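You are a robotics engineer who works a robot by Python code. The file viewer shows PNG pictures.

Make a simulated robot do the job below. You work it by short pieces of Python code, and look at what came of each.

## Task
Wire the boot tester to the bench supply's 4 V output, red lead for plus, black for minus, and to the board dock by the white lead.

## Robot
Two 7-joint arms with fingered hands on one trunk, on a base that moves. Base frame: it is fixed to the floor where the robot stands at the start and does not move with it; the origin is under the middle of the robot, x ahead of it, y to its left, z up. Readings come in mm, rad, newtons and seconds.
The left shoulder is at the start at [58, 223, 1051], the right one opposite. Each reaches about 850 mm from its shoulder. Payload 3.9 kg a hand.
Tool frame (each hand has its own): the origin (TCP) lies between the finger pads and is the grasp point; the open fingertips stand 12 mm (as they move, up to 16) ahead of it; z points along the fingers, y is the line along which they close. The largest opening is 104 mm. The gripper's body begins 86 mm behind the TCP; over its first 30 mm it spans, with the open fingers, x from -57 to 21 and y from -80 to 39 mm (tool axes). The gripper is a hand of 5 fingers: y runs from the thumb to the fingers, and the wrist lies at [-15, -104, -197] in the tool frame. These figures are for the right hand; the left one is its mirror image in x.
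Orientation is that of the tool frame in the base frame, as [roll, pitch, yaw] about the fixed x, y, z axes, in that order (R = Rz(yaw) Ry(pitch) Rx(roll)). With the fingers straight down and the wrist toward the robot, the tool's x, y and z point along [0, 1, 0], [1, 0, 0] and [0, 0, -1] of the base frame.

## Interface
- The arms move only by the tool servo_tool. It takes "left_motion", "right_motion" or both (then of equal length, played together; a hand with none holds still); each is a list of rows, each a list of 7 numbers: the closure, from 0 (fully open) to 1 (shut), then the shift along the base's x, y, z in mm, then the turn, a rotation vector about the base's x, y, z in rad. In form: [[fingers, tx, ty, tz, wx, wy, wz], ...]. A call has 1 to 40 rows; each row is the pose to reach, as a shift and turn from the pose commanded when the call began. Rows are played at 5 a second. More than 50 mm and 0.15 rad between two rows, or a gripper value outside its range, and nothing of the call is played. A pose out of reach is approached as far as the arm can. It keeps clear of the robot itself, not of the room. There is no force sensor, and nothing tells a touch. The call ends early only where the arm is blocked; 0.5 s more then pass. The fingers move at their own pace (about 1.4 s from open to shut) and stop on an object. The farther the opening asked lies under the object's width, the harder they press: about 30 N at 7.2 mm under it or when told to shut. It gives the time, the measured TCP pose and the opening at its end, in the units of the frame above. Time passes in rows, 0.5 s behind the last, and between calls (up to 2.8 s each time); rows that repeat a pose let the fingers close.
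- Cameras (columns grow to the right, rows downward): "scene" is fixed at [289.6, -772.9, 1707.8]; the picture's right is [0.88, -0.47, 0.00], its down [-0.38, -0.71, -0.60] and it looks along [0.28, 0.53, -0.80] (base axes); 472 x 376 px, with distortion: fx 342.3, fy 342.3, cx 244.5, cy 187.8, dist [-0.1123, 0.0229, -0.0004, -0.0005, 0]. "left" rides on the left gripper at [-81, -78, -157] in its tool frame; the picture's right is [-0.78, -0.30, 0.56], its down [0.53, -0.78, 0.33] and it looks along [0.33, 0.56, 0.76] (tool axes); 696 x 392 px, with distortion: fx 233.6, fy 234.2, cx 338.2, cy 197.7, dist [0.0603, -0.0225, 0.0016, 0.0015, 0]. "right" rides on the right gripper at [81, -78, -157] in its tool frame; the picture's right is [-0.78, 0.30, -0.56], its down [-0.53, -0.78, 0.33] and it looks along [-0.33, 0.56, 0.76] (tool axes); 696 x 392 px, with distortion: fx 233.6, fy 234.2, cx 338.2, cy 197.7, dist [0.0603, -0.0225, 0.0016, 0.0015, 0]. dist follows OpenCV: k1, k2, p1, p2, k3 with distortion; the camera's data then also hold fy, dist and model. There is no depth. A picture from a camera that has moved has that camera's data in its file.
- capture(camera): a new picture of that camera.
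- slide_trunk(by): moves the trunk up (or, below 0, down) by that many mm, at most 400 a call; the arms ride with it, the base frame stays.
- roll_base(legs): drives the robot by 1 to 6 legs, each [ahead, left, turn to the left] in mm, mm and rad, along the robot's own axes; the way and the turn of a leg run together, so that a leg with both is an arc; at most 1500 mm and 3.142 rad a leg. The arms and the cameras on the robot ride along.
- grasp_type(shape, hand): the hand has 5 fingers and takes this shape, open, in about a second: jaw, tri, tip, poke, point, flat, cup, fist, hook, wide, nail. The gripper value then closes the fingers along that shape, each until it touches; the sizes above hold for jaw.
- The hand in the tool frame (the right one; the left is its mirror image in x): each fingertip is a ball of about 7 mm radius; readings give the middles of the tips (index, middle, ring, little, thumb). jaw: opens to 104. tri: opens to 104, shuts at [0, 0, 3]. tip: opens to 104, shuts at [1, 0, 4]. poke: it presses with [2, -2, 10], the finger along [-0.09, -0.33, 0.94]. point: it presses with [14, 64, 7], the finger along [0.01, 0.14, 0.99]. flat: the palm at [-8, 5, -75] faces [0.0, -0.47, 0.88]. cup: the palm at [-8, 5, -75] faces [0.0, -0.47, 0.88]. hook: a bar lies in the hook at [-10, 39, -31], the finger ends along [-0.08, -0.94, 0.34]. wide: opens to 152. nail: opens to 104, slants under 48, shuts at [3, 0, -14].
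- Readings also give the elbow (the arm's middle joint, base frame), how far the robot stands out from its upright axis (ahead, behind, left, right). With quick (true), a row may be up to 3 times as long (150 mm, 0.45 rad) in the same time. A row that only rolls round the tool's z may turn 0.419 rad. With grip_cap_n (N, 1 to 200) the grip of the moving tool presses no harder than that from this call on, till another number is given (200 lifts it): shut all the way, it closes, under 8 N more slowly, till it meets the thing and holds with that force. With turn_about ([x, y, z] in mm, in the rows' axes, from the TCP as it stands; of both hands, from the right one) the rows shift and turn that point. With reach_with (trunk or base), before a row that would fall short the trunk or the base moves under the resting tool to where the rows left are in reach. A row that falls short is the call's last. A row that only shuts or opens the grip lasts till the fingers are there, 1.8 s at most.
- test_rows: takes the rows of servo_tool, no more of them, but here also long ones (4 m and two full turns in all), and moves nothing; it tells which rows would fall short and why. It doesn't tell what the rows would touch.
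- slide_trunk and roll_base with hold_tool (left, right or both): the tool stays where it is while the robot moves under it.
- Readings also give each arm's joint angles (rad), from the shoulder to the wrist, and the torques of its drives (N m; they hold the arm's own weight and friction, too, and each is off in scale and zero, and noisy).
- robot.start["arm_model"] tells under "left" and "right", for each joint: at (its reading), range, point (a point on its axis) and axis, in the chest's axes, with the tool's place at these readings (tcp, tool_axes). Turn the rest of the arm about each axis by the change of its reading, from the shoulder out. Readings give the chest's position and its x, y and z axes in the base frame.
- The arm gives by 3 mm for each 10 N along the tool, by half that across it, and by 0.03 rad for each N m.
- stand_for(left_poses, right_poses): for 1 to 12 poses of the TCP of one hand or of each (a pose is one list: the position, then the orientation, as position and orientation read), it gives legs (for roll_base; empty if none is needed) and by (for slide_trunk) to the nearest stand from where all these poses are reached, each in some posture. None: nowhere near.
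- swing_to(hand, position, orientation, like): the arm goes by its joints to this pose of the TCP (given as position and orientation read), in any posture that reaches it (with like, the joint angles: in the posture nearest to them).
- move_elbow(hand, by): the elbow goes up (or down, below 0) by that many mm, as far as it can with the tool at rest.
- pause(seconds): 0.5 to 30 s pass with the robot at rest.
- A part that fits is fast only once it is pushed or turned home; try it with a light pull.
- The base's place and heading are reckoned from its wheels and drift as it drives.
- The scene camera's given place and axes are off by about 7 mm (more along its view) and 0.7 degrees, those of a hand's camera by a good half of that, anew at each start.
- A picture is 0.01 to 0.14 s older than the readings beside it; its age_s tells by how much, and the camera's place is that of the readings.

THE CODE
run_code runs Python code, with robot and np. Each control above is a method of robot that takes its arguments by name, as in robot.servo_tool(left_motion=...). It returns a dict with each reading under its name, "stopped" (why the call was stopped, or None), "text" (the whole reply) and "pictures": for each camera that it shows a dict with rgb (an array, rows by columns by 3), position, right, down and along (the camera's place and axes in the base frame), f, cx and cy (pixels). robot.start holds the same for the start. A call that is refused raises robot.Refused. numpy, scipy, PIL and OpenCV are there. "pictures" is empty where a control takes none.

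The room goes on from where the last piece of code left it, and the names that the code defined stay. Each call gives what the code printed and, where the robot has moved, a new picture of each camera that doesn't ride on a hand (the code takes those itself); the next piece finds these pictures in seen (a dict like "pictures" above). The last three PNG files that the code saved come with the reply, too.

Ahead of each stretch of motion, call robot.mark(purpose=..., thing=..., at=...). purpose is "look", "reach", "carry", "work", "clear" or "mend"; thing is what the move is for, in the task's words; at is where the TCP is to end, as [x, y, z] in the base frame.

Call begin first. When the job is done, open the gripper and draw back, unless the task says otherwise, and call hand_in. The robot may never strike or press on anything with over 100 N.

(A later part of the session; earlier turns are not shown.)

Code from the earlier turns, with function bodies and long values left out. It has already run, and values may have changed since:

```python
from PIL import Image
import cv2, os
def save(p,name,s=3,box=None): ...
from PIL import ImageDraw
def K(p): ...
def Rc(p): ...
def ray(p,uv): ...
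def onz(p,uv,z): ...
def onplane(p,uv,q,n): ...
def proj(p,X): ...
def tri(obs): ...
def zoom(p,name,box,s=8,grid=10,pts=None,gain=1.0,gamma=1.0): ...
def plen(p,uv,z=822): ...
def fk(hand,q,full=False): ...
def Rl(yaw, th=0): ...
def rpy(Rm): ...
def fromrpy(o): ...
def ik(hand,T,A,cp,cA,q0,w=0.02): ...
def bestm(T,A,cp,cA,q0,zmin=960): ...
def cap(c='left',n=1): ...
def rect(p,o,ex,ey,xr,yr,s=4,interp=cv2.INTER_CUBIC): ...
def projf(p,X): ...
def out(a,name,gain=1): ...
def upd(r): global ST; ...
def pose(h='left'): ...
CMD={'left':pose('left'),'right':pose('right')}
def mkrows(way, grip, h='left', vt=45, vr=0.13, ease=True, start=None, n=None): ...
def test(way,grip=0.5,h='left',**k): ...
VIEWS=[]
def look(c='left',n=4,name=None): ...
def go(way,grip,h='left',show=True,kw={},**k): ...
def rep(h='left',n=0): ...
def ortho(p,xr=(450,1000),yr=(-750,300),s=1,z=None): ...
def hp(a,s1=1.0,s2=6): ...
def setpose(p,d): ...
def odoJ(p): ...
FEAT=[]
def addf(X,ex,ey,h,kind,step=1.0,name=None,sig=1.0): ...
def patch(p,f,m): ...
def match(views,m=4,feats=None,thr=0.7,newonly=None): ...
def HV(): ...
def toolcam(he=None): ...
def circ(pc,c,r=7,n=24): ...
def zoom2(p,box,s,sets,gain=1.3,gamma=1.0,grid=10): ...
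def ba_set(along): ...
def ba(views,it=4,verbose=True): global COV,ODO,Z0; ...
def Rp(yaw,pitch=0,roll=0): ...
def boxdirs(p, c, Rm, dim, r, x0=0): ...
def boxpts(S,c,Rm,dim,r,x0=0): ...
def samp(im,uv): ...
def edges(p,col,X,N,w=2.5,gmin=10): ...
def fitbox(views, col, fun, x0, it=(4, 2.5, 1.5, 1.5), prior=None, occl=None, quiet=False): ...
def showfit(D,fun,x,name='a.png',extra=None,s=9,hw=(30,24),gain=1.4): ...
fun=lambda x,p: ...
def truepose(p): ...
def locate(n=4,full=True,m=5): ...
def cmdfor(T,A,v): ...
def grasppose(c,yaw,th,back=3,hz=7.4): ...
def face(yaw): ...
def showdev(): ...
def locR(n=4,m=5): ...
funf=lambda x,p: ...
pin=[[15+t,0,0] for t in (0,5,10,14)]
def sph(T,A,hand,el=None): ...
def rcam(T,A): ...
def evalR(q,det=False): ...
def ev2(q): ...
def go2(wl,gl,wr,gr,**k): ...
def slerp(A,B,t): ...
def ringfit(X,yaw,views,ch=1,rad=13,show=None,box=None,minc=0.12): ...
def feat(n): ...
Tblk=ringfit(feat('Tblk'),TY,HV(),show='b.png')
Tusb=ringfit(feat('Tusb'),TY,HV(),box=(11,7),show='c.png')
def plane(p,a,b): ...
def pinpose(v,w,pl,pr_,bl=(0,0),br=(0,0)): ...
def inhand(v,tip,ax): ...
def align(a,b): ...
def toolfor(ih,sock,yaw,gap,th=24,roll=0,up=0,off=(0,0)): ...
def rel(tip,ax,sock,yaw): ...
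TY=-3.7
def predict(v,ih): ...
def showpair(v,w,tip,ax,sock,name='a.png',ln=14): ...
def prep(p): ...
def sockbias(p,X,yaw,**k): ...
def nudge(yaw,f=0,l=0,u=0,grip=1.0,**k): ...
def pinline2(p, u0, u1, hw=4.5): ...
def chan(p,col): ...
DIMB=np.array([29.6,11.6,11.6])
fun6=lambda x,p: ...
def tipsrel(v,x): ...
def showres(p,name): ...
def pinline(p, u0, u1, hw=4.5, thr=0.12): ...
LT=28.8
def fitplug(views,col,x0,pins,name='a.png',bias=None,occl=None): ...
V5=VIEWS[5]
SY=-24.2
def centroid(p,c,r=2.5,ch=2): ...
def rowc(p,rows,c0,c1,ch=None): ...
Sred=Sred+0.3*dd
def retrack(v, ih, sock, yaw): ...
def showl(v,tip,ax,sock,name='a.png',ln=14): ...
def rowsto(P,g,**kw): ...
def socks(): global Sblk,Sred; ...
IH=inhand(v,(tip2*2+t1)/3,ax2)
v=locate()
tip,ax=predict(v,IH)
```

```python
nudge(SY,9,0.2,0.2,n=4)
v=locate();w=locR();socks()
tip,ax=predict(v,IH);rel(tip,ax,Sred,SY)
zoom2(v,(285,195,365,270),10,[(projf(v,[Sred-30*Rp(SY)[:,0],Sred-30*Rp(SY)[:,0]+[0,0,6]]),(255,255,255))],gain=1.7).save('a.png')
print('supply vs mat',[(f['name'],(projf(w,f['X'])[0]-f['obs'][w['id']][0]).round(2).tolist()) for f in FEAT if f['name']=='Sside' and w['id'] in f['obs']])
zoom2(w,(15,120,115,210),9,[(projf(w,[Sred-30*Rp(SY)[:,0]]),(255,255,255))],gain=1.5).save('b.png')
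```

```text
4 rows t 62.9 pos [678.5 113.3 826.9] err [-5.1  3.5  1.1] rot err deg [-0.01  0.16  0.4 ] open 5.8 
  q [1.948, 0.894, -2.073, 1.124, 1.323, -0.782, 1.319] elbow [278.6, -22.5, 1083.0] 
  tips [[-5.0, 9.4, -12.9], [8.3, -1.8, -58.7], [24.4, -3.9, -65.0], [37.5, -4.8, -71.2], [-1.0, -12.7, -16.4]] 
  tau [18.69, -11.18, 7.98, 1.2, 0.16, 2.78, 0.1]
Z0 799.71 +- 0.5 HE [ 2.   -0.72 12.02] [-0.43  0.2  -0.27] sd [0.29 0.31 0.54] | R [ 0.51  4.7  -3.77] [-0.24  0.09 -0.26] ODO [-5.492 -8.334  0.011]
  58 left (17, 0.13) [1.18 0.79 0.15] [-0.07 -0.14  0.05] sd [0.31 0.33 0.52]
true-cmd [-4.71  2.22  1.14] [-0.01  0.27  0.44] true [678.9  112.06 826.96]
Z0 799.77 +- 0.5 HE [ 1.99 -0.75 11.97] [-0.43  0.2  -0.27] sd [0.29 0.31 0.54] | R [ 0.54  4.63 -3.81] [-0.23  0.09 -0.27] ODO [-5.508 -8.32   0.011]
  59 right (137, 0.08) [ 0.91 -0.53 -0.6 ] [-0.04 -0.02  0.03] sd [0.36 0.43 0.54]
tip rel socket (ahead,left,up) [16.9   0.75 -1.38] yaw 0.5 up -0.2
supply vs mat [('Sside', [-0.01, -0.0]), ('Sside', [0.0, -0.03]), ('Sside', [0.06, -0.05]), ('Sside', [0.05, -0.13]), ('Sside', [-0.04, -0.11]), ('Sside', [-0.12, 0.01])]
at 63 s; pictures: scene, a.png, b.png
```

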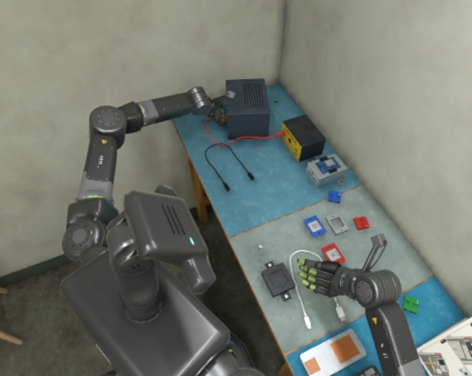

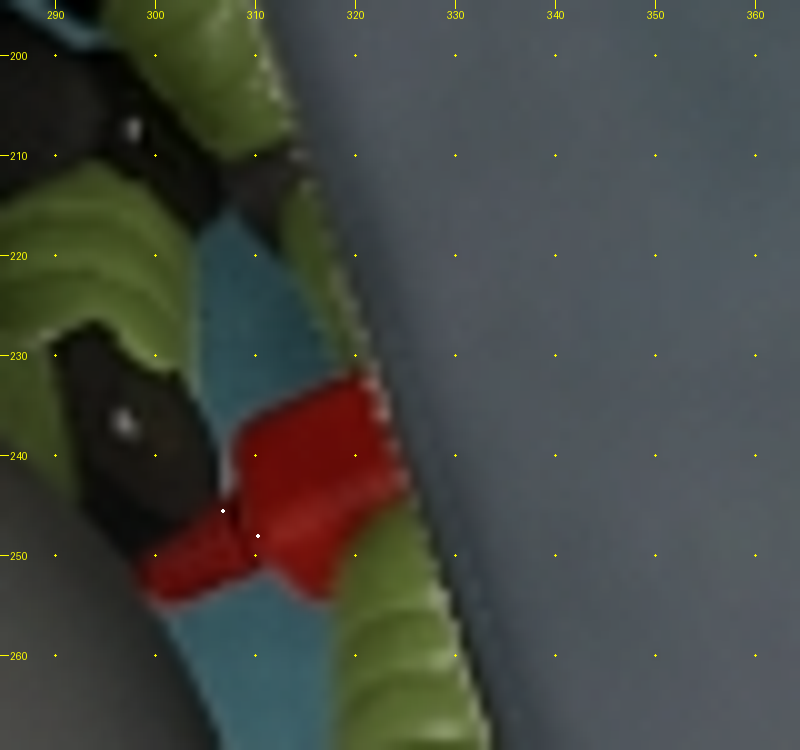

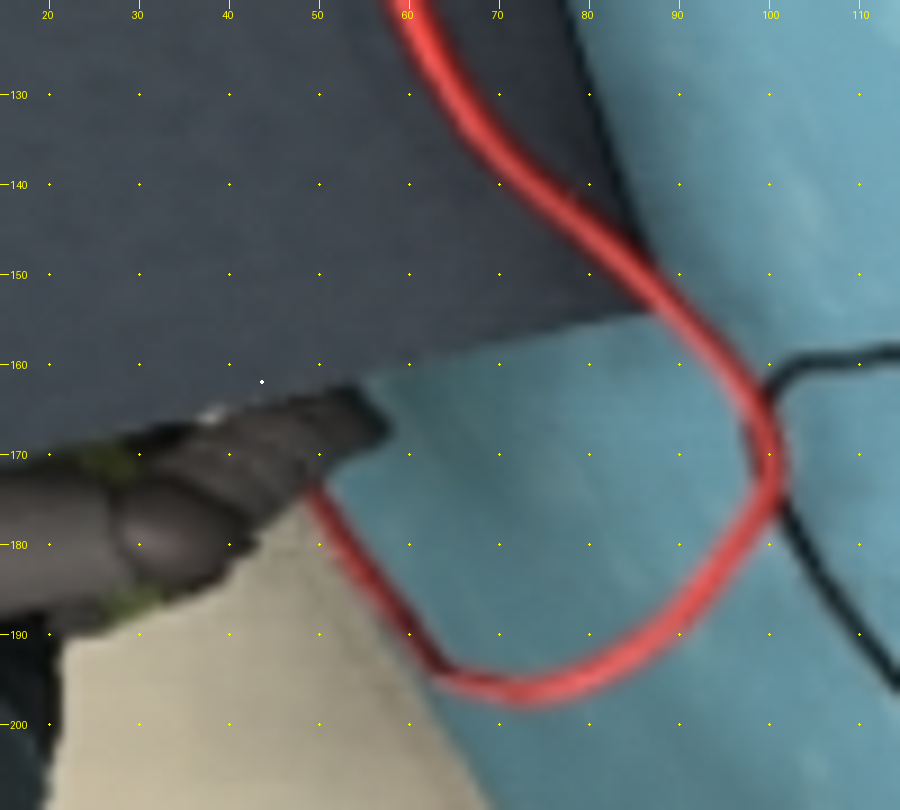

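```python
T0,A0=CMD['left'];M=Rp(SY)
robot.mark(purpose='clear',thing='red lead',at=[640,110,880])
e=np.array([-5.6,3.4,-0.2])
rowsto([T0+e*0.6,T0+e,T0+e,T0+e],[1,1,0.85,0.72])
T0=CMD['left'][0]
go([(T0+M@[-3,0,16],A0),(T0+M@[-38,-12,52],A0)],0.72,vt=22)
v=locate();socks()
def seated(v,S,yaw,col='red',name='a.png',vs=None):
    M=Rp(yaw);f=lambda x,p:(S+M@[-15-x[0],x[1],x[2]],M@Rp(0,0,x[3]),DIMB,2.0)
    x,D=fitbox(vs or [v],col,f,[0,0,0,0],prior=lambda x:np.array([x[1]/1,x[2]/0.3,x[3]/60]));print('gap,left,up,roll',x.round(2))
    showfit(D,f,x,name,s=11,hw=(36,28),gain=1.7)
seated(v,Sred,SY);save(v,'l.png',2)
```

```text
4 rows t 65.2 pos [677.8 112.3 826.7] err [-0.2 -0.9  1.1] rot err deg [-0.03  0.24  0.04] open 29.4 
  q [1.95, 0.904, -2.072, 1.134, 1.319, -0.778, 1.314] elbow [280.0, -21.8, 1080.7] 
  tips [[-1.6, 21.1, -14.6], [7.2, -4.2, -48.4], [24.7, -6.1, -55.4], [36.1, -8.2, -61.7], [-1.9, -23.3, -15.4]] 
  tau [16.66, -5.41, 4.83, -0.97, -0.61, 0.9, -0.04]
4 rows t 66.5 pos [636.9 115.7 878.8] err [-1.5 -2.2  1.2] rot err deg [-0.06 -0.07 -0.04] open 29.4 
  q [2.072, 1.042, -2.053, 1.295, 1.295, -0.89, 1.283] elbow [231.2, -14.0, 1101.5] 
  tips [[-2.4, 21.9, -13.0], [8.0, -3.5, -46.8], [24.6, -7.3, -54.8], [36.1, -8.2, -61.7], [-1.9, -23.3, -15.4]] 
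  tau [15.65, -6.0, 5.32, 0.03, -0.56, 0.82, -0.15]
Z0 799.77 +- 0.49 HE [ 2.   -0.72 11.99] [-0.43  0.2  -0.27] sd [0.29 0.31 0.53] | R [ 0.54  4.63 -3.79] [-0.23  0.09 -0.26] ODO [-5.458 -8.323  0.011]
  60 left (30, 0.13) [-0.78  0.38 -0.45] [-0.02 -0.03  0.03] sd [0.32 0.34 0.52]
true-cmd [-0.63 -2.91  1.03] [0.11 0.01 0.06] true [637.81 114.97 878.64]
n [17] med 0.07 sd [0.12 0.1  0.08 1.76]
gap,left,up,roll [-0.87  0.2   0.01  9.88]
at 66 s; pictures: scene, a.png, l.png
```

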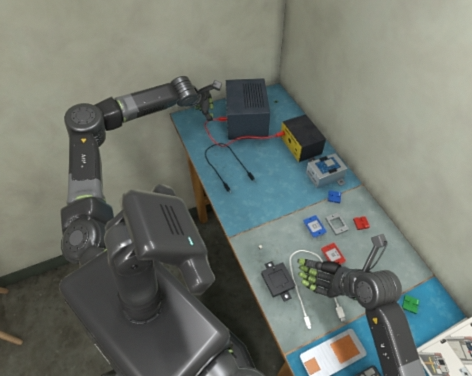

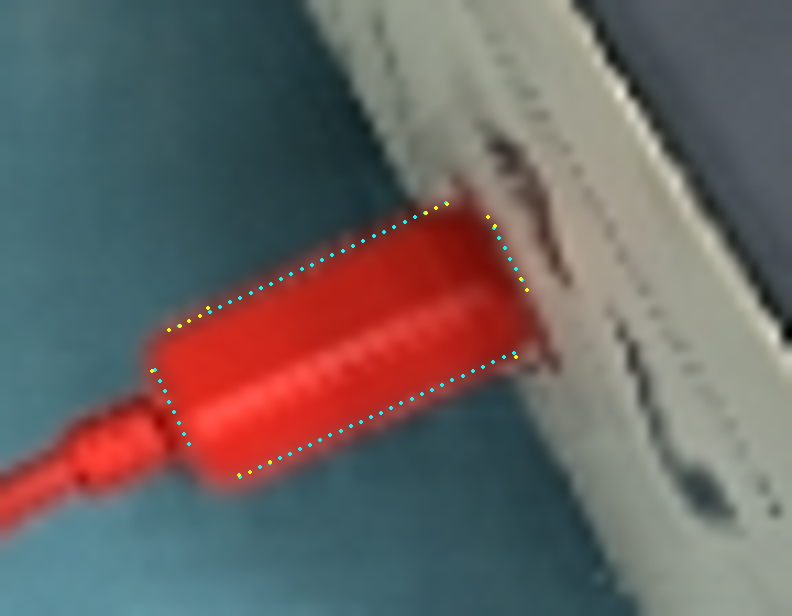

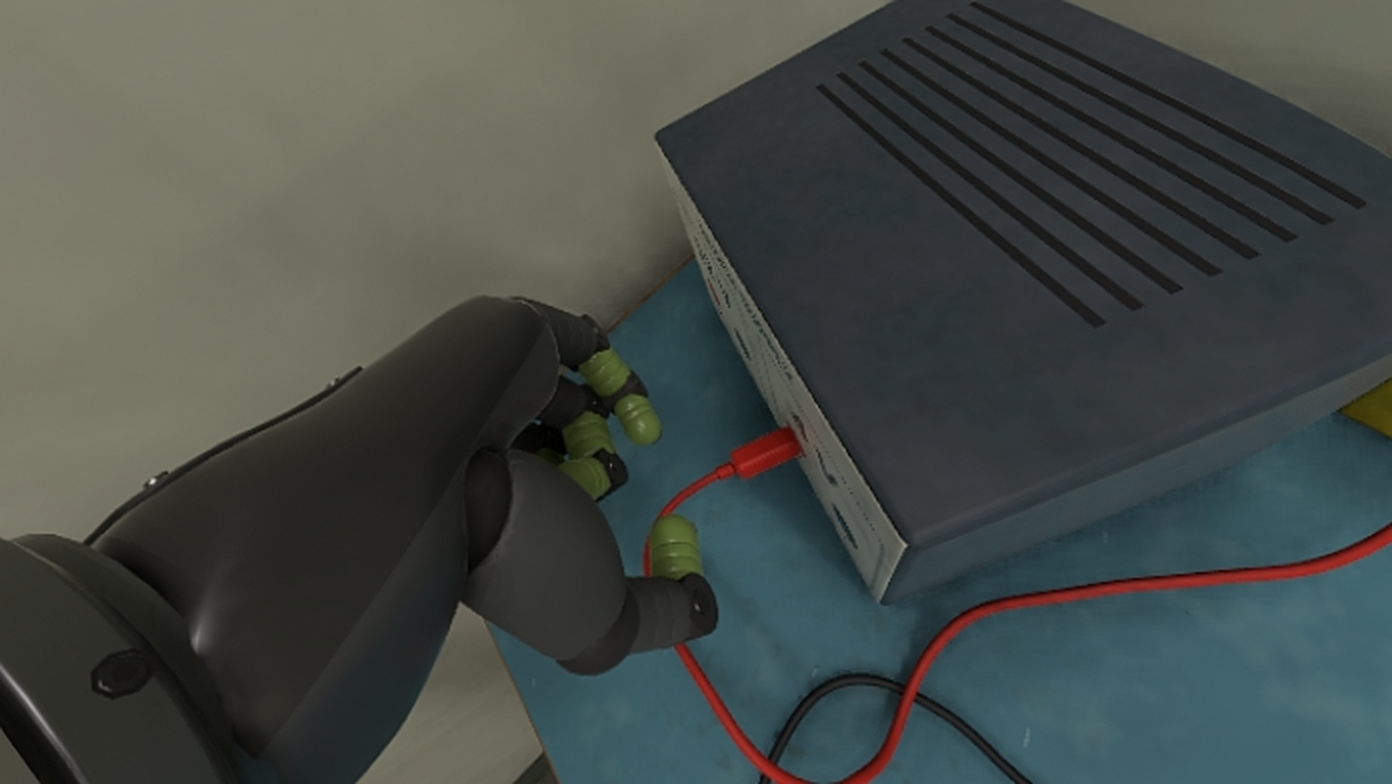

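```python
for i in (36,38,41,44,46,48,50,53,39,40,49,51,54,55,56,57,58): VIEWS[i]['skip']=True
w=locR()
xB1,D=fitbox([V5,VIEWS[6],w],'black',funf,[655,-152,-89]);print(xB1);showfit(D,funf,xB1,'a.png',pin)
xB2,D=fitbox([V5,VIEWS[6],w],'black',funf,[564,-155,-89]);print(xB2);showfit(D,funf,xB2,'b.png',pin)
T,A=grasppose(xB1,xB1[2],17,back=3,hz=8.0);print(T)
robot.mark(purpose='reach',thing='black lead',at=T.round().tolist())
Tc,Ac=cmdfor(T+[0,0,26],A,v)
way=[([588,45,912],Rl(-45,17)),([610,-70,890],Rl(-72,17)),(Tc,Ac)]
test(way)
go(way,0.73)
v=locate();w=locR();save(w,'r.png',2)
```

```text
Z0 799.81 +- 0.53 HE [ 1.85 -0.78 11.89] [-0.44  0.21 -0.25] sd [0.31 0.33 0.57] | R [ 0.94  4.63 -3.85] [-0.27  0.04 -0.23] ODO [-5.573 -8.045  0.011]
  61 right (122, 0.09) [1.08 0.1  0.11] [-0.04  0.02 -0.04] sd [0.38 0.45 0.56]
n [34, 35, 30] med 0.19 sd [0.09 0.25 0.49]
[ 654.163 -152.41   -87.797]
n [41, 41, 28] med 0.22 sd [0.09 0.24 0.53]
[ 562.314 -155.226  -87.862]
[ 654.127 -151.459  793.588]
11 rows: every row is in reach
left fingertips at the last pose, as now bent (base frame): [[676.0, -148.0, 834.0], [649.0, -128.0, 863.0], [646.0, -110.0, 866.0], [644.0, -97.0, 869.0], [631.0, -148.0, 835.0]]
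11 rows t 69.7 pos [ 652.2 -150.3  820.6] err [-2.4 -1.6  2. ] rot err deg [-0.13  0.25  0.1 ] open 28.4 
  q [1.967, 0.967, -2.014, 1.655, 1.717, -0.604, 0.417] elbow [258.9, -13.1, 1085.1] 
  tips [[-1.8, 21.1, -13.1], [8.0, -3.5, -46.8], [24.6, -7.3, -54.8], [36.1, -8.2, -61.7], [-2.7, -22.5, -14.2]] 
  tau [14.79, -3.82, 6.34, 0.06, -0.13, 1.16, -0.17]
Z0 799.84 +- 0.52 HE [ 1.82 -0.71 11.84] [-0.44  0.21 -0.25] sd [0.28 0.32 0.55] | R [ 1.01  4.78 -4.  ] [-0.27  0.05 -0.23] ODO [-5.578 -8.061  0.011]
  62 left (91, 0.12) [ 0.03  0.35 -0.43] [-0.05  0.01  0.03] sd [0.28 0.36 0.5 ]
true-cmd [-1.07 -3.06  2.53] [-0.07  0.16  0.05] true [ 653.52 -151.73  821.16]
Z0 799.87 +- 0.51 HE [ 1.79 -0.71 11.81] [-0.44  0.21 -0.25] sd [0.28 0.32 0.54] | R [ 0.95  4.71 -4.08] [-0.26  0.05 -0.22] ODO [-5.613 -8.113  0.011]
  63 right (97, 0.09) [0.82 0.08 0.05] [-0.04  0.01 -0.05] sd [0.37 0.44 0.55]
at 70 s; pictures: scene, a.png, b.png, r.png
```

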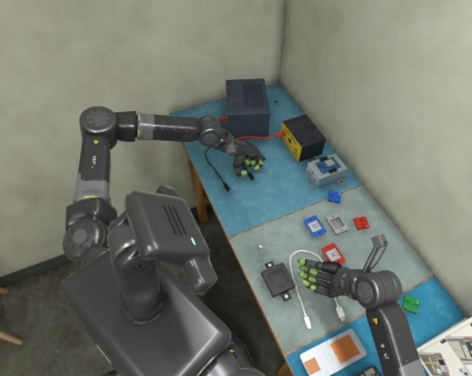

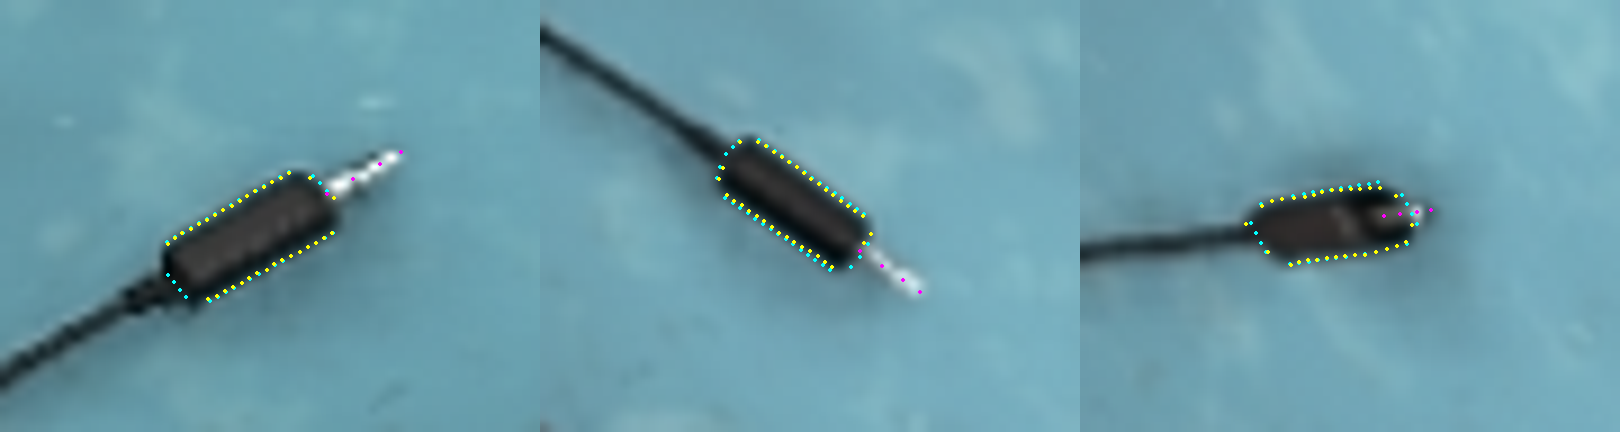

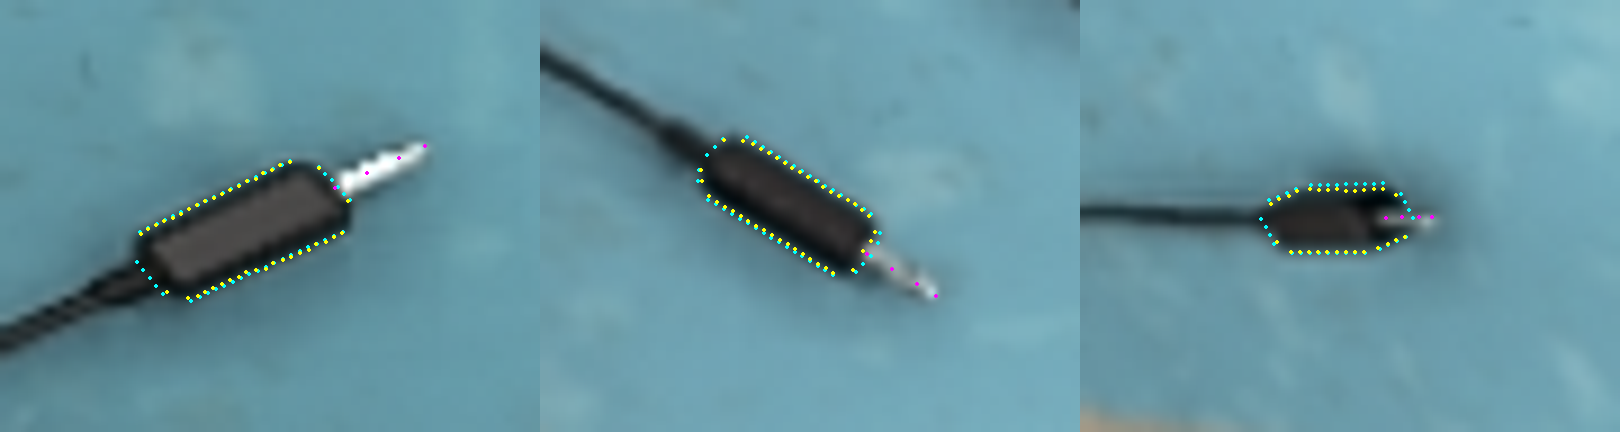

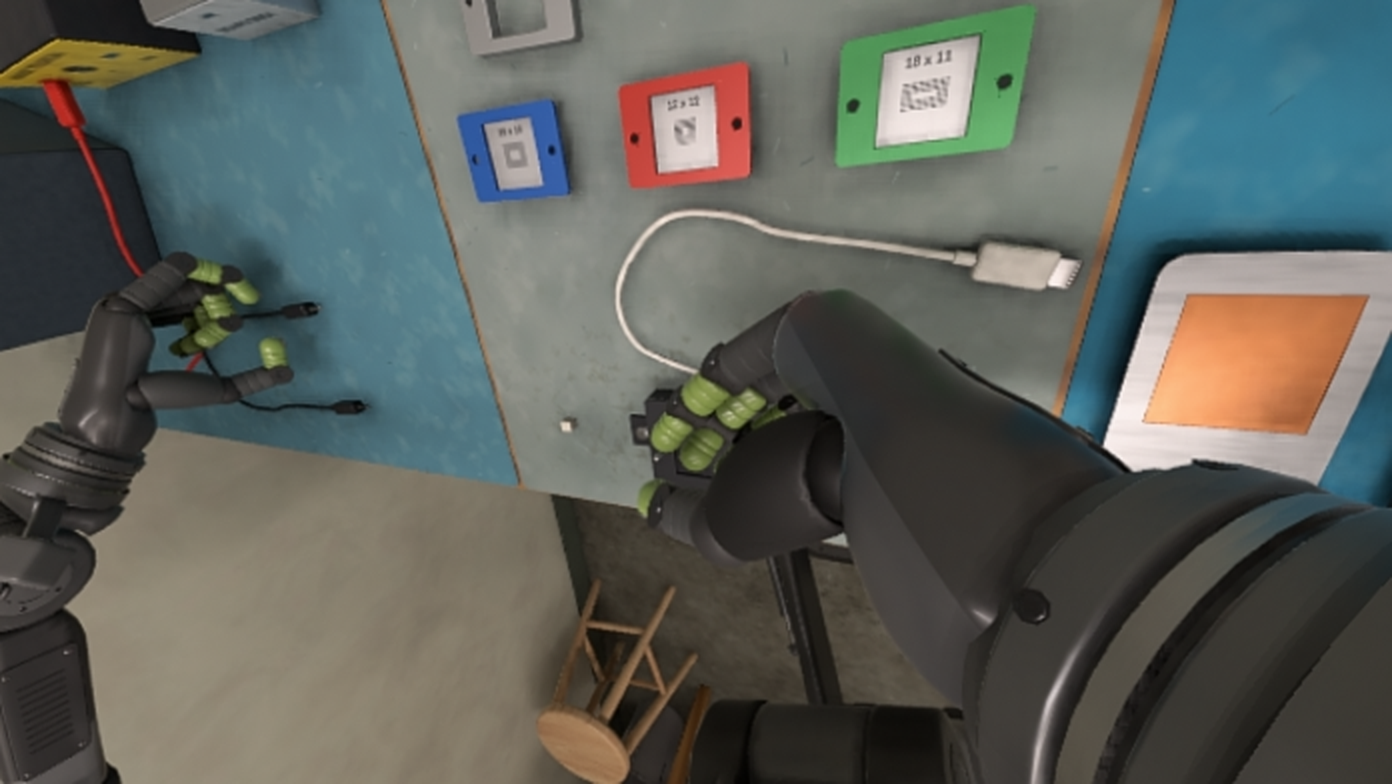

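```python
xB1,D=fitbox([V5,VIEWS[6],VIEWS[61],v,w],'black',funf,xB1);print(xB1)
T,A=grasppose(xB1,xB1[2],17,back=4,hz=7.8);print(T)
Tc,Ac=cmdfor(T,A,v)
go([(Tc,Ac)],0.73,vt=10)
v=locate();tipsrel(v,xB1)
zoom(v,'b.png',(270,180,400,310),6,gain=1.5)
```

```text
n [35, 35, 30, 58, 29] med 0.2 sd [0.04 0.11 0.26]
[ 653.867 -152.092  -87.28 ]
[ 653.774 -150.142  793.452]
3 rows t 70.6 pos [ 655.2 -147.7  792.5] err [ 0.3 -0.6  1.6] rot err deg [0.14 0.15 0.04] open 28.4 
  q [1.911, 0.955, -2.025, 1.635, 1.672, -0.55, 0.435] elbow [262.8, -16.8, 1074.4] 
  tips [[-2.4, 21.1, -14.8], [8.0, -3.5, -46.8], [24.6, -7.3, -54.8], [36.1, -8.2, -61.7], [-2.7, -22.5, -14.2]] 
  tau [14.12, -3.44, 5.33, 0.27, -0.34, 1.09, -0.16]
Z0 799.89 +- 0.51 HE [ 1.83 -0.77 11.74] [-0.44  0.22 -0.25] sd [0.26 0.31 0.53] | R [ 0.99  4.72 -4.16] [-0.26  0.05 -0.21] ODO [-5.578 -8.037  0.011]
  64 left (76, 0.14) [-0.25 -0.33  0.81] [-0.07  0.02  0.02] sd [0.26 0.35 0.48]
true-cmd [ 0.64 -1.61  3.16] [ 0.13  0.13 -0.03] true [ 655.52 -148.68  794.09]
tips rel plug (ahead,left,height) [array([-5.3, 22.9,  9.1]), array([ -4.9, -20.7,   8.6])]
at 71 s; pictures: scene, b.png
```

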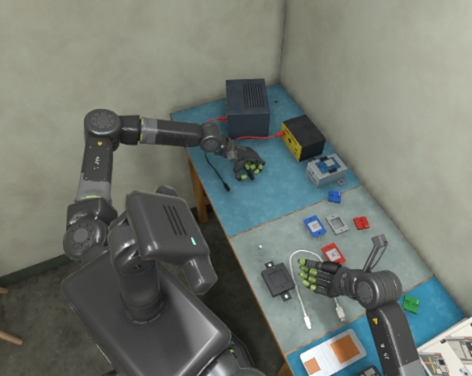

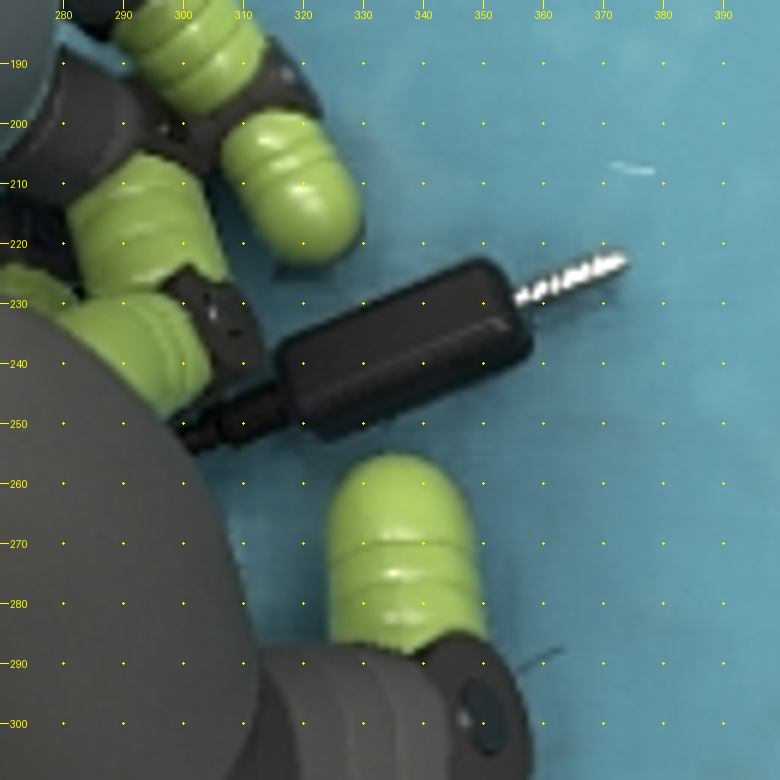

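```python
T0,A0=CMD['left']
rowsto([T0]*4,[0.8,0.88,1,1],grip_cap_n=20)
robot.mark(purpose='carry',thing='black lead',at=[820,-100,830])
go([(T0+[3,0,22],A0)],1.0,vt=9)
v=locate();w=locR()
zoom(v,'a.png',(290,195,390,285),7,gain=1.5)
Tt,At=truepose(v)
# index and thumb outline in the tool's y-z plane
a=rect(w,Tt+At@[-8,0,0],At[:,1],-At[:,2],(-80,80),(-15,110),6)
im=Image.fromarray(np.clip(a*1.7,0,255).astype(np.uint8));d=ImageDraw.Draw(im)
for yy in range(-70,80,10):
    for zz in range(-10,110,10):
        X=(yy+80)*6;Y=(110-zz)*6;d.ellipse([X-1.5,Y-1.5,X+1.5,Y+1.5],fill=(255,255,0))
        if zz==-10:d.text((X-8,Y+5),str(yy),fill=(255,255,0))
        if yy==-70:d.text((5,Y-5),str(-zz),fill=(255,255,0))
im.save('b.png')
```

```text
4 rows t 72.2 pos [ 655.3 -147.5  792.8] err [ 0.4 -0.4  1.9] rot err deg [0.14 0.15 0.04] open 9.9 
  q [1.911, 0.955, -2.025, 1.635, 1.67, -0.548, 0.435] elbow [262.8, -16.8, 1074.4] 
  tips [[-4.1, 11.0, -14.3], [7.2, -4.2, -56.9], [25.4, -6.4, -63.7], [36.2, -6.4, -69.7], [-3.0, -12.0, -16.7]] 
  tau [14.55, -3.87, 4.93, 0.79, -0.09, 0.76, -0.2]
3 rows t 73.2 pos [ 657.3 -148.3  813.9] err [-0.6 -1.2  1. ] rot err deg [0.14 0.26 0.01] open 9.1 
  q [1.941, 0.958, -1.998, 1.637, 1.693, -0.6, 0.429] elbow [265.9, -15.6, 1080.6] 
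  tips [[-2.6, 10.7, -14.3], [8.0, -3.1, -59.3], [25.1, -3.8, -66.1], [37.6, -6.8, -70.3], [-3.0, -12.0, -16.7]] 
  tau [15.57, -4.78, 6.06, 0.07, -0.04, 1.16, -0.12]
Z0 799.92 +- 0.5 HE [ 1.9  -0.75 11.67] [-0.44  0.22 -0.25] sd [0.25 0.3  0.52] | R [ 1.04  4.75 -4.23] [-0.26  0.05 -0.21] ODO [-5.474 -8.023  0.011]
  65 left (84, 0.09) [-0.6  -0.07  0.12] [ 0.02  0.03 -0.  ] sd [0.25 0.34 0.48]
true-cmd [ 0.35 -1.64  2.13] [0.19 0.2  0.02] true [ 658.23 -148.71  815.05]
Z0 799.91 +- 0.5 HE [ 1.87 -0.73 11.68] [-0.44  0.22 -0.25] sd [0.25 0.3  0.52] | R [ 0.94  4.68 -4.29] [-0.26  0.05 -0.21] ODO [-5.493 -8.09   0.011]
  66 right (98, 0.08) [0.82 0.19 0.42] [ 0.   -0.03 -0.05] sd [0.36 0.42 0.53]
at 73 s; pictures: scene, a.png, b.png
```

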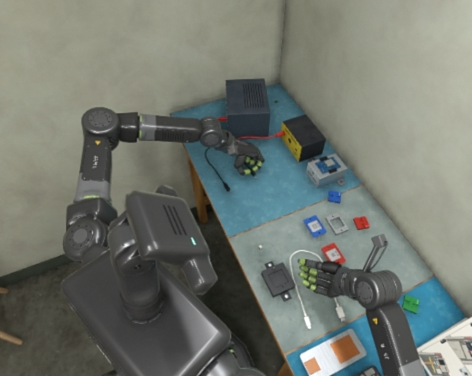

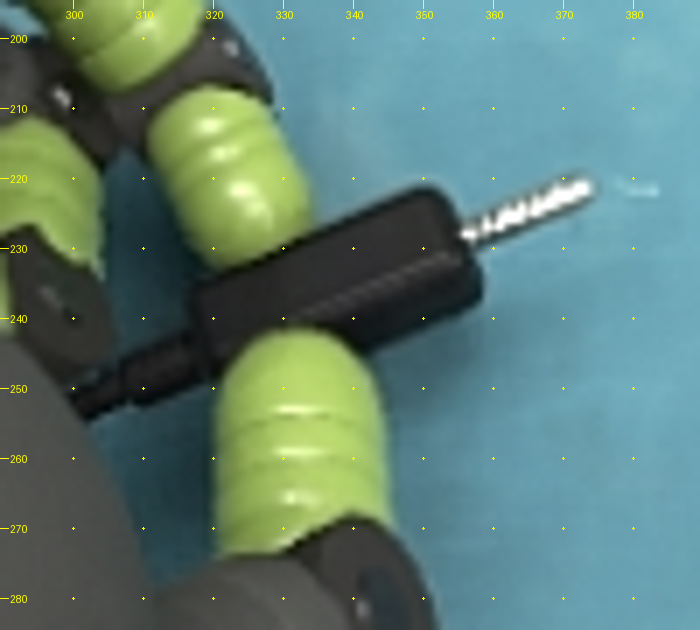

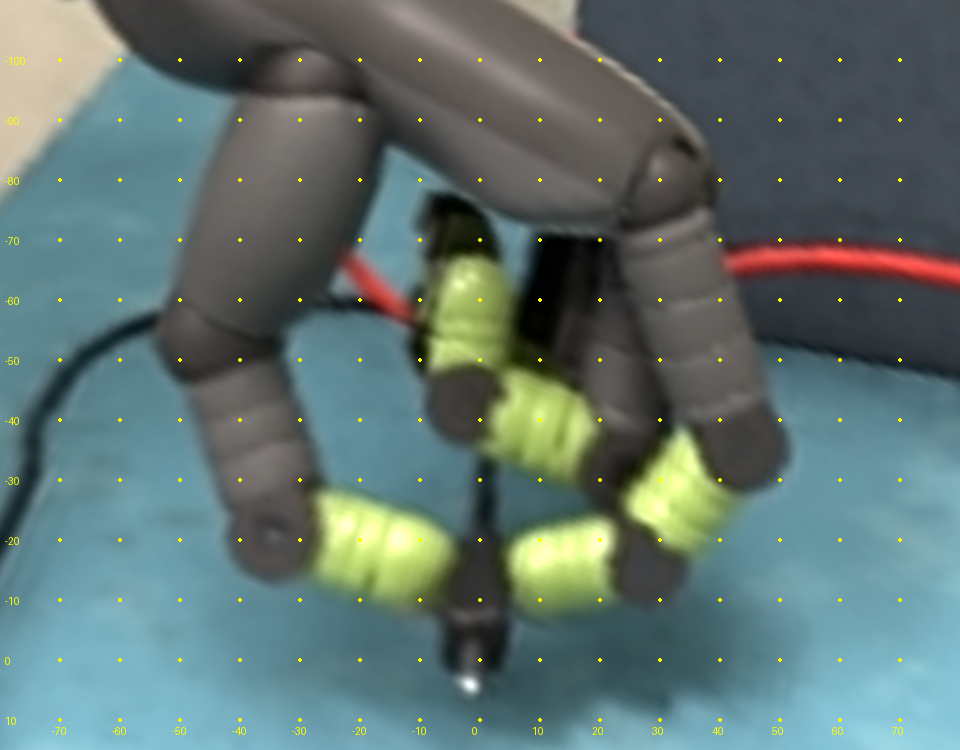

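```python
TV=[4,5,6,7,8,11,12,13,14,26,28,30,33,35]
import io,contextlib
def tsocks():
    global Tblk,Tusb
    with contextlib.redirect_stdout(io.StringIO()):
        Tblk=ringfit(Tblk,TY,[VIEWS[i] for i in TV]);Tusb=ringfit(Tusb,TY,[VIEWS[i] for i in TV],box=(11,7))
Tblk=ringfit(Tblk+[0,0.5,1],TY,[VIEWS[i] for i in TV]);Tusb=ringfit(Tusb+[0,0,1.3],TY,[VIEWS[i] for i in TV],box=(11,7))
pl=pinline(v,(355.5,228.3),(374.5,220.8));print(pl['end'],pl['w'])
Tt,At=truepose(v);h=(Tt+At@[-2.5,0,-13])[2]
t_=onz(v,pl['end'],h);r_=onz(v,pl['pts'][0],h);IH=inhand(v,t_,(t_-r_)/np.linalg.norm(t_-r_));print(IH)
T,A=toolfor(IH,Tblk,TY,36,th=17,roll=8,off=(-3,4));print(T)
Tc,Ac=cmdfor(T,A,v);T0,A0=CMD['left']
way=[([700,-135,842],slerp(A0,Ac,.45)),(Tc,Ac)]
T2,A2=toolfor(IH,Tblk,TY,-20,th=17,roll=25)
test(way+[(T2,A2)],1.0)
go(way,1.0)
v=locate();w=locR();tsocks()
tip,ax=predict(v,IH);rel(tip,ax,Tblk,TY);showpair(v,w,tip,ax,Tblk);save(v,'l.png',2)
```

```text
centre [837.07 -99.   841.71] h 41.79 [(4, [0.03, -0.0], 9.3), (5, [0.05, -0.02], 9.0), (6, [-0.03, 0.02], 8.9), (7, [0.03, -0.01], 9.2), (8, [0.03, -0.05], 9.2), (11, [0.04, -0.03], 9.1), (12, [0.04, -0.01], 9.2), (13, [0.11, 0.03], 8.9), (14, [-0.02, 0.06], 9.3), (26, [-0.23, -0.03], 8.8), (28, [0.01, 0.01], 9.1), (30, [0.02, 0.06], 9.1), (33, [0.01, 0.01], 9.2), (35, [-0.01, -0.05], 9.1)]
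centre [ 833.78 -145.92  841.83] h 41.92 [(4, [0.06, 0.06], 5.2), (5, [0.07, -0.01], 5.2), (6, [-0.03, 0.05], 5.5), (7, [0.04, -0.02], 5.3), (8, [0.03, -0.03], 5.3), (11, [0.05, 0.03], 5.3), (12, [0.02, 0.05], 5.3), (13, [0.17, 0.03], 5.6), (14, [-0.08, -0.03], 5.2), (26, [-0.24, -0.36], 5.5), (28, [0.07, -0.02], 5.2), (30, [0.07, 0.0], 5.2), (33, [0.07, 0.0], 5.2)]
[374.176 220.796] 4.172942318903468
(array([-35.276,  -1.855,  -3.144]), array([-0.957, -0.037,  0.288]))
[768.258 -95.098 832.753]
22 rows: every row is in reach
left fingertips at the last pose, as now bent (base frame): [[823.0, -89.0, 850.0], [798.0, -117.0, 880.0], [780.0, -119.0, 880.0], [767.0, -121.0, 881.0], [822.0, -111.0, 842.0]]
14 rows t 76.5 pos [768.5 -94.5 832.4] err [ 0.6 -1.   1.8] rot err deg [ 0.15 -0.12  0.01] open 8.8 
  q [1.868, 0.38, -1.997, 1.197, 0.984, -1.41, 2.241] elbow [416.0, -121.8, 1086.9] 
  tips [[-4.4, 11.4, -14.2], [8.0, -3.1, -59.3], [25.1, -3.8, -66.1], [37.6, -6.8, -70.3], [-3.3, -12.1, -15.3]] 
  tau [20.38, -2.91, 3.86, -0.48, -1.08, 0.1, -0.05]
Z0 799.92 +- 0.5 HE [ 1.88 -0.74 11.67] [-0.43  0.22 -0.25] sd [0.25 0.3  0.51] | R [ 0.96  4.71 -4.32] [-0.26  0.05 -0.2 ] ODO [-5.49  -8.076  0.011]
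  67 left (56, 0.12) [ 0.3   0.22 -0.01] [ 0.08  0.   -0.05] sd [0.28 0.29 0.5 ]
true-cmd [ 1.22 -1.    1.79] [ 0.15 -0.03  0.  ] true [769.15 -94.45 832.4 ]
Z0 799.89 +- 0.49 HE [ 1.89 -0.72 11.69] [-0.43  0.22 -0.25] sd [0.25 0.3  0.51] | R [ 0.88  4.62 -4.24] [-0.26  0.05 -0.21] ODO [-5.531 -8.115  0.011]
  68 right (95, 0.11) [ 0.43  0.84 -0.39] [ 0.01 -0.   -0.  ] sd [0.36 0.42 0.53]
tip rel socket (ahead,left,up) [-35.18  -2.27   3.79] yaw -0.0 up 0.2
at 77 s; pictures: scene, a.png, l.png
```

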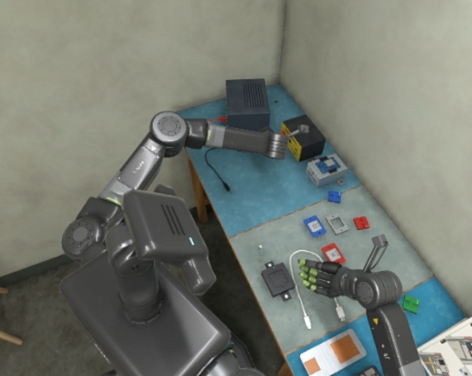

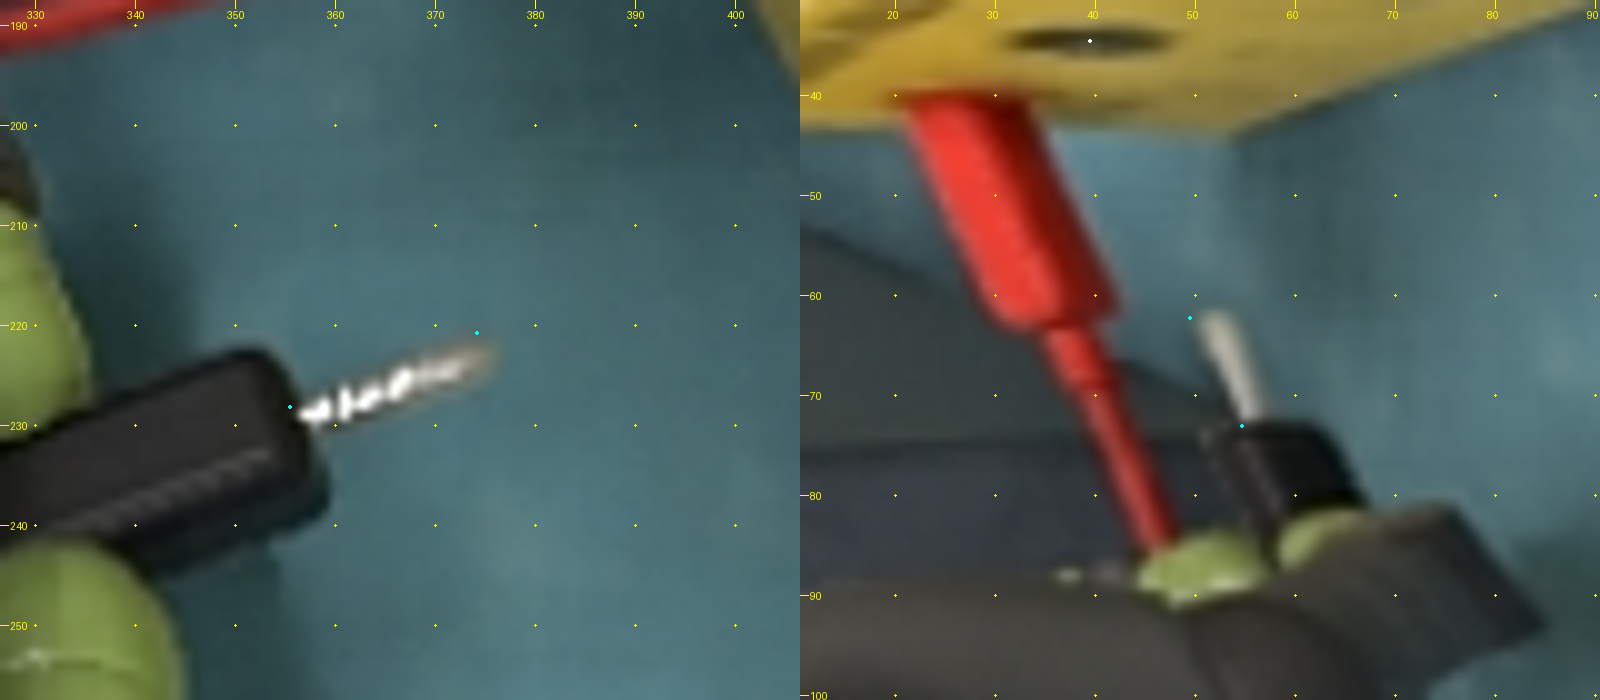

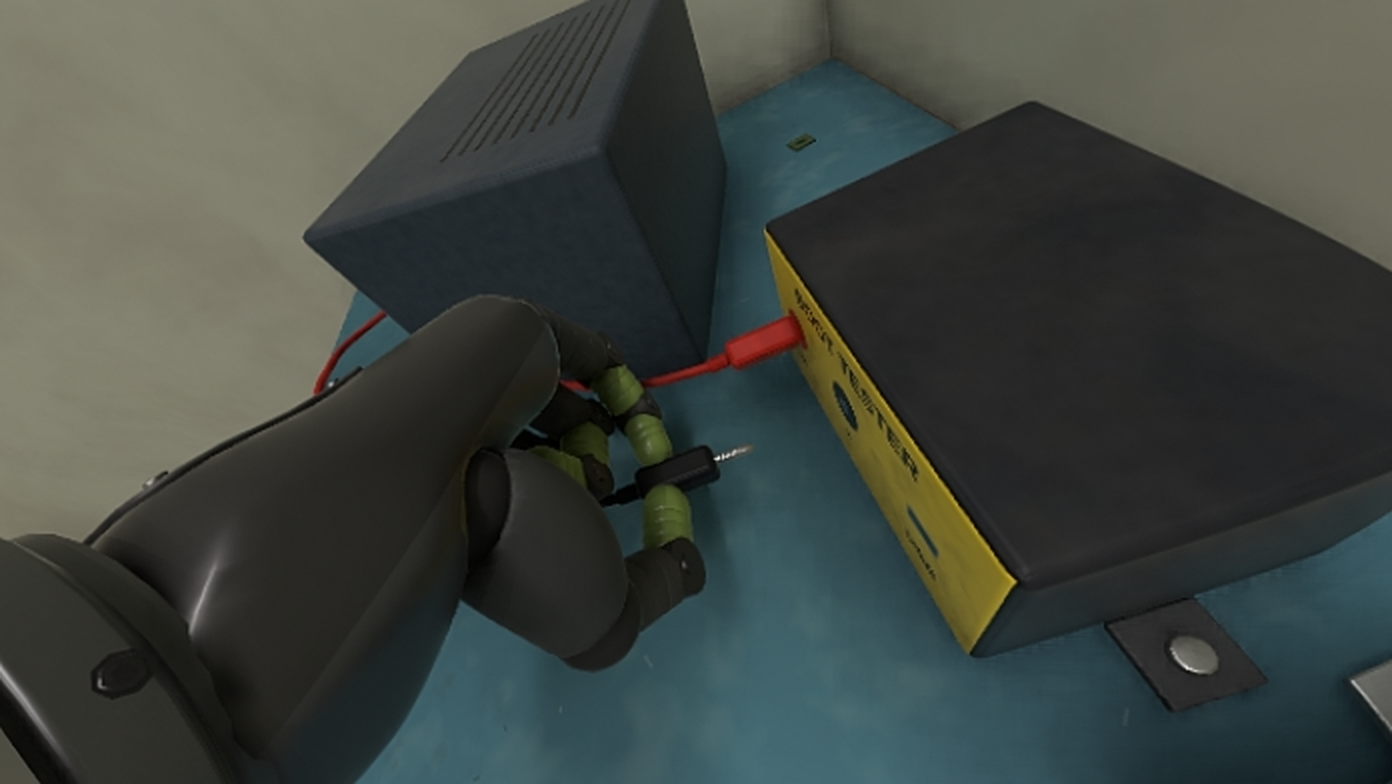

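```python
pl=pinline(v,(356.3,229.3),(376,222.7));pr_=pinline(w,(56,72.8),(51.6,61.5),hw=4.5);print(pl['end'],pl['w'],pr_['end'],pr_['w'])
bl=sockbias(v,Tblk,TY);br=sockbias(w,Tblk,TY);print(bl,br)
t1,a1=pinpose(v,w,pl,pr_,bl,br);rel(t1,a1,Tblk,TY)
rc=rowc(w,range(63,72),47,61,0);k=np.polyfit(rc[:,1],rc[:,0],1);pr2=dict(pts=rc,end=np.array([np.polyval(k,61.5),61.5]));rel(*pinpose(v,w,pl,pr2,bl,br),Tblk,TY)
tip2,ax2,x=fitplug([v,w],'black',np.r_[t1-LT*a1,TY-2,0,8],[pl,pr_]);rel(tip2,ax2,Tblk,TY)
```

```text
[376.262 222.54 ] 5.098907426713513 [51.338 61.496] 4.225127206538884
[ 0.044 -0.034] [ 0.131 -0.065]
tip rel socket (ahead,left,up) [-34.27  -2.57   1.23] yaw -1.2 up -1.0
tip rel socket (ahead,left,up) [-34.28  -2.1    0.47] yaw -4.6 up 4.5
n [13, 11] med 0.06 sd [0.24 0.46 0.64 1.16 1.59 5.79 0.52 0.41 0.54]
[773.84 -97.34 842.97  -4.26  -0.55  10.74  28.79  11.48  10.82] pin res 0.06
tip rel socket (ahead,left,up) [-34.39  -2.67   1.55] yaw -0.6 up 0.6
at 77 s; pictures: a.png
```

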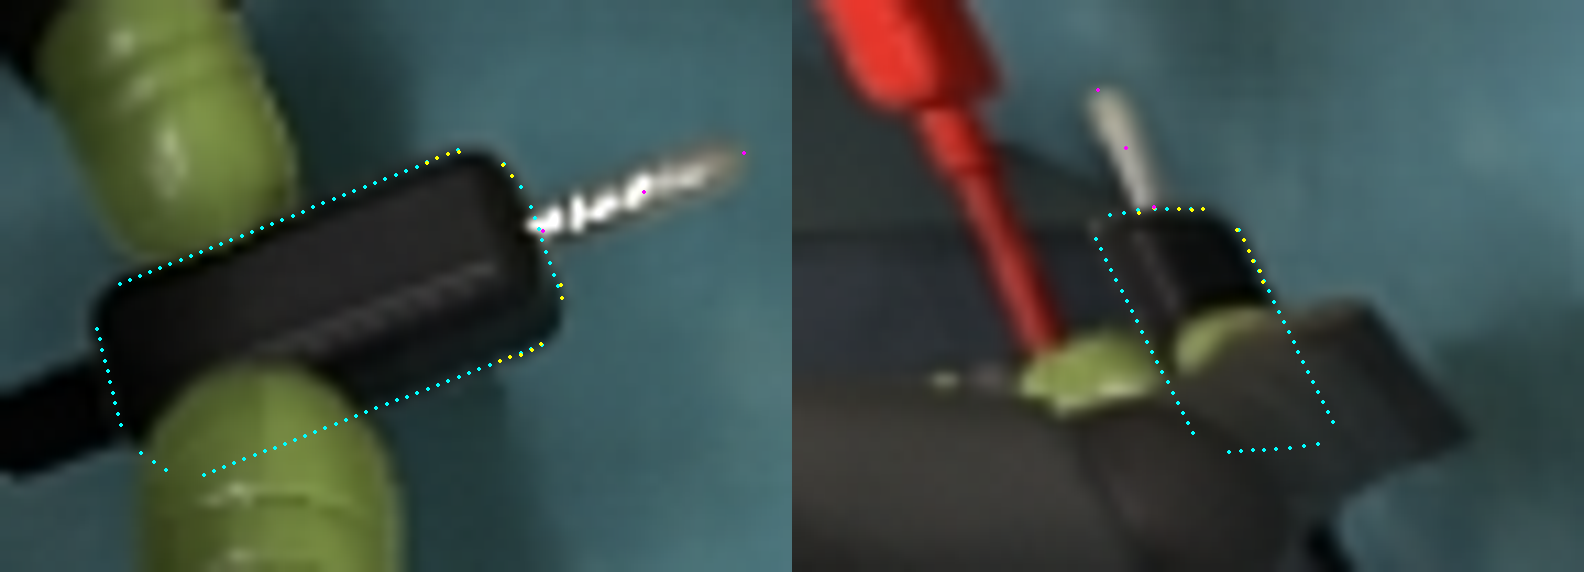

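```python
M=Rp(TY);tip=Tblk+M@[-34.3,-2.35,0.85];ax=M@Rp(-1.3,-0.4)[:,0]
IH=inhand(v,tip,ax);print(IH);vref=v
T,A=toolfor(IH,Tblk,TY,5,th=17,roll=24);print(T)
Tc,Ac=cmdfor(T,A,v);T0,A0=CMD['left']
robot.mark(purpose='work',thing='black lead',at=(T+19*M[:,0]).round().tolist())
go([(T0+(Tc-T0)*[.5,.8,.8],slerp(A0,Ac,.85)),(Tc,Ac)],1.0,vt=10,vr=0.08)
v=locate();w=locR();tsocks()
def shiftof(v,vref,box):
    # pixel shift of the held plug between two left views
    x0,y0,x1,y1=box;g=lambda p:np.log(np.asarray(p['rgb'],np.float32).mean(2)+10)
    def gm(p): a=cv2.GaussianBlur(g(p),(0,0),0.7);return np.hypot(cv2.Sobel(a,-1,1,0),cv2.Sobel(a,-1,0,1))
    a=cv2.resize(gm(vref)[y0:y1,x0:x1],None,fx=10,fy=10,interpolation=cv2.INTER_CUBIC);b=cv2.resize(gm(v)[y0-5:y1+5,x0-5:x1+5],None,fx=10,fy=10,interpolation=cv2.INTER_CUBIC)
    C=cv2.matchTemplate(b,a,cv2.TM_CCOEFF_NORMED);i,j=np.unravel_index(C.argmax(),C.shape);return (j-50)/10,(i-50)/10,round(float(C.max()),2)
print('shift of body front',shiftof(v,vref,(340,218,361,244)))
tip,ax=predict(v,IH);rel(tip,ax,Tblk,TY);showpair(v,w,tip,ax,Tblk)
```

```text
(array([-35.255,  -2.376,  -0.121]), array([-0.958, -0.059,  0.282]))
[798.55  -92.098 832.658]
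5 rows t 78.8 pos [797.7 -91.4 831.9] err [ 0.4 -0.3  1. ] rot err deg [0.04 0.2  0.23] open 8.8 
  q [1.806, 0.197, -2.072, 1.004, 0.81, -1.497, 2.267] elbow [447.6, -171.2, 1061.7] 
  tips [[-4.4, 11.4, -14.2], [8.0, -3.1, -59.3], [25.1, -3.8, -66.1], [37.6, -6.8, -70.3], [-3.3, -12.1, -15.3]] 
  tau [21.81, -2.4, 2.75, -0.62, -1.21, -0.05, -0.09]
Z0 799.98 +- 0.48 HE [ 1.83 -0.76 11.59] [-0.43  0.22 -0.25] sd [0.24 0.3  0.5 ] | R [ 0.87  4.67 -4.32] [-0.26  0.05 -0.21] ODO [-5.523 -8.11   0.011]
  69 left (13, 0.16) [-0.21 -0.74  0.27] [-0.06  0.05  0.01] sd [0.33 0.36 0.47]
true-cmd [ 0.62 -1.24  2.01] [0.06 0.3  0.15] true [797.94 -92.34 832.89]
Z0 799.96 +- 0.48 HE [ 1.83 -0.74 11.61] [-0.43  0.22 -0.24] sd [0.24 0.29 0.5 ] | R [ 0.79  4.63 -4.25] [-0.26  0.05 -0.21] ODO [-5.546 -8.135  0.011]
  70 right (85, 0.09) [ 0.38  0.82 -0.24] [0.   0.   0.01] sd [0.36 0.42 0.52]
shift of body front (np.float64(-0.1), np.float64(-0.2), 0.89)
tip rel socket (ahead,left,up) [-5.5  -0.24 -0.03] yaw 0.2 up -0.3
at 79 s; pictures: scene, a.png
```

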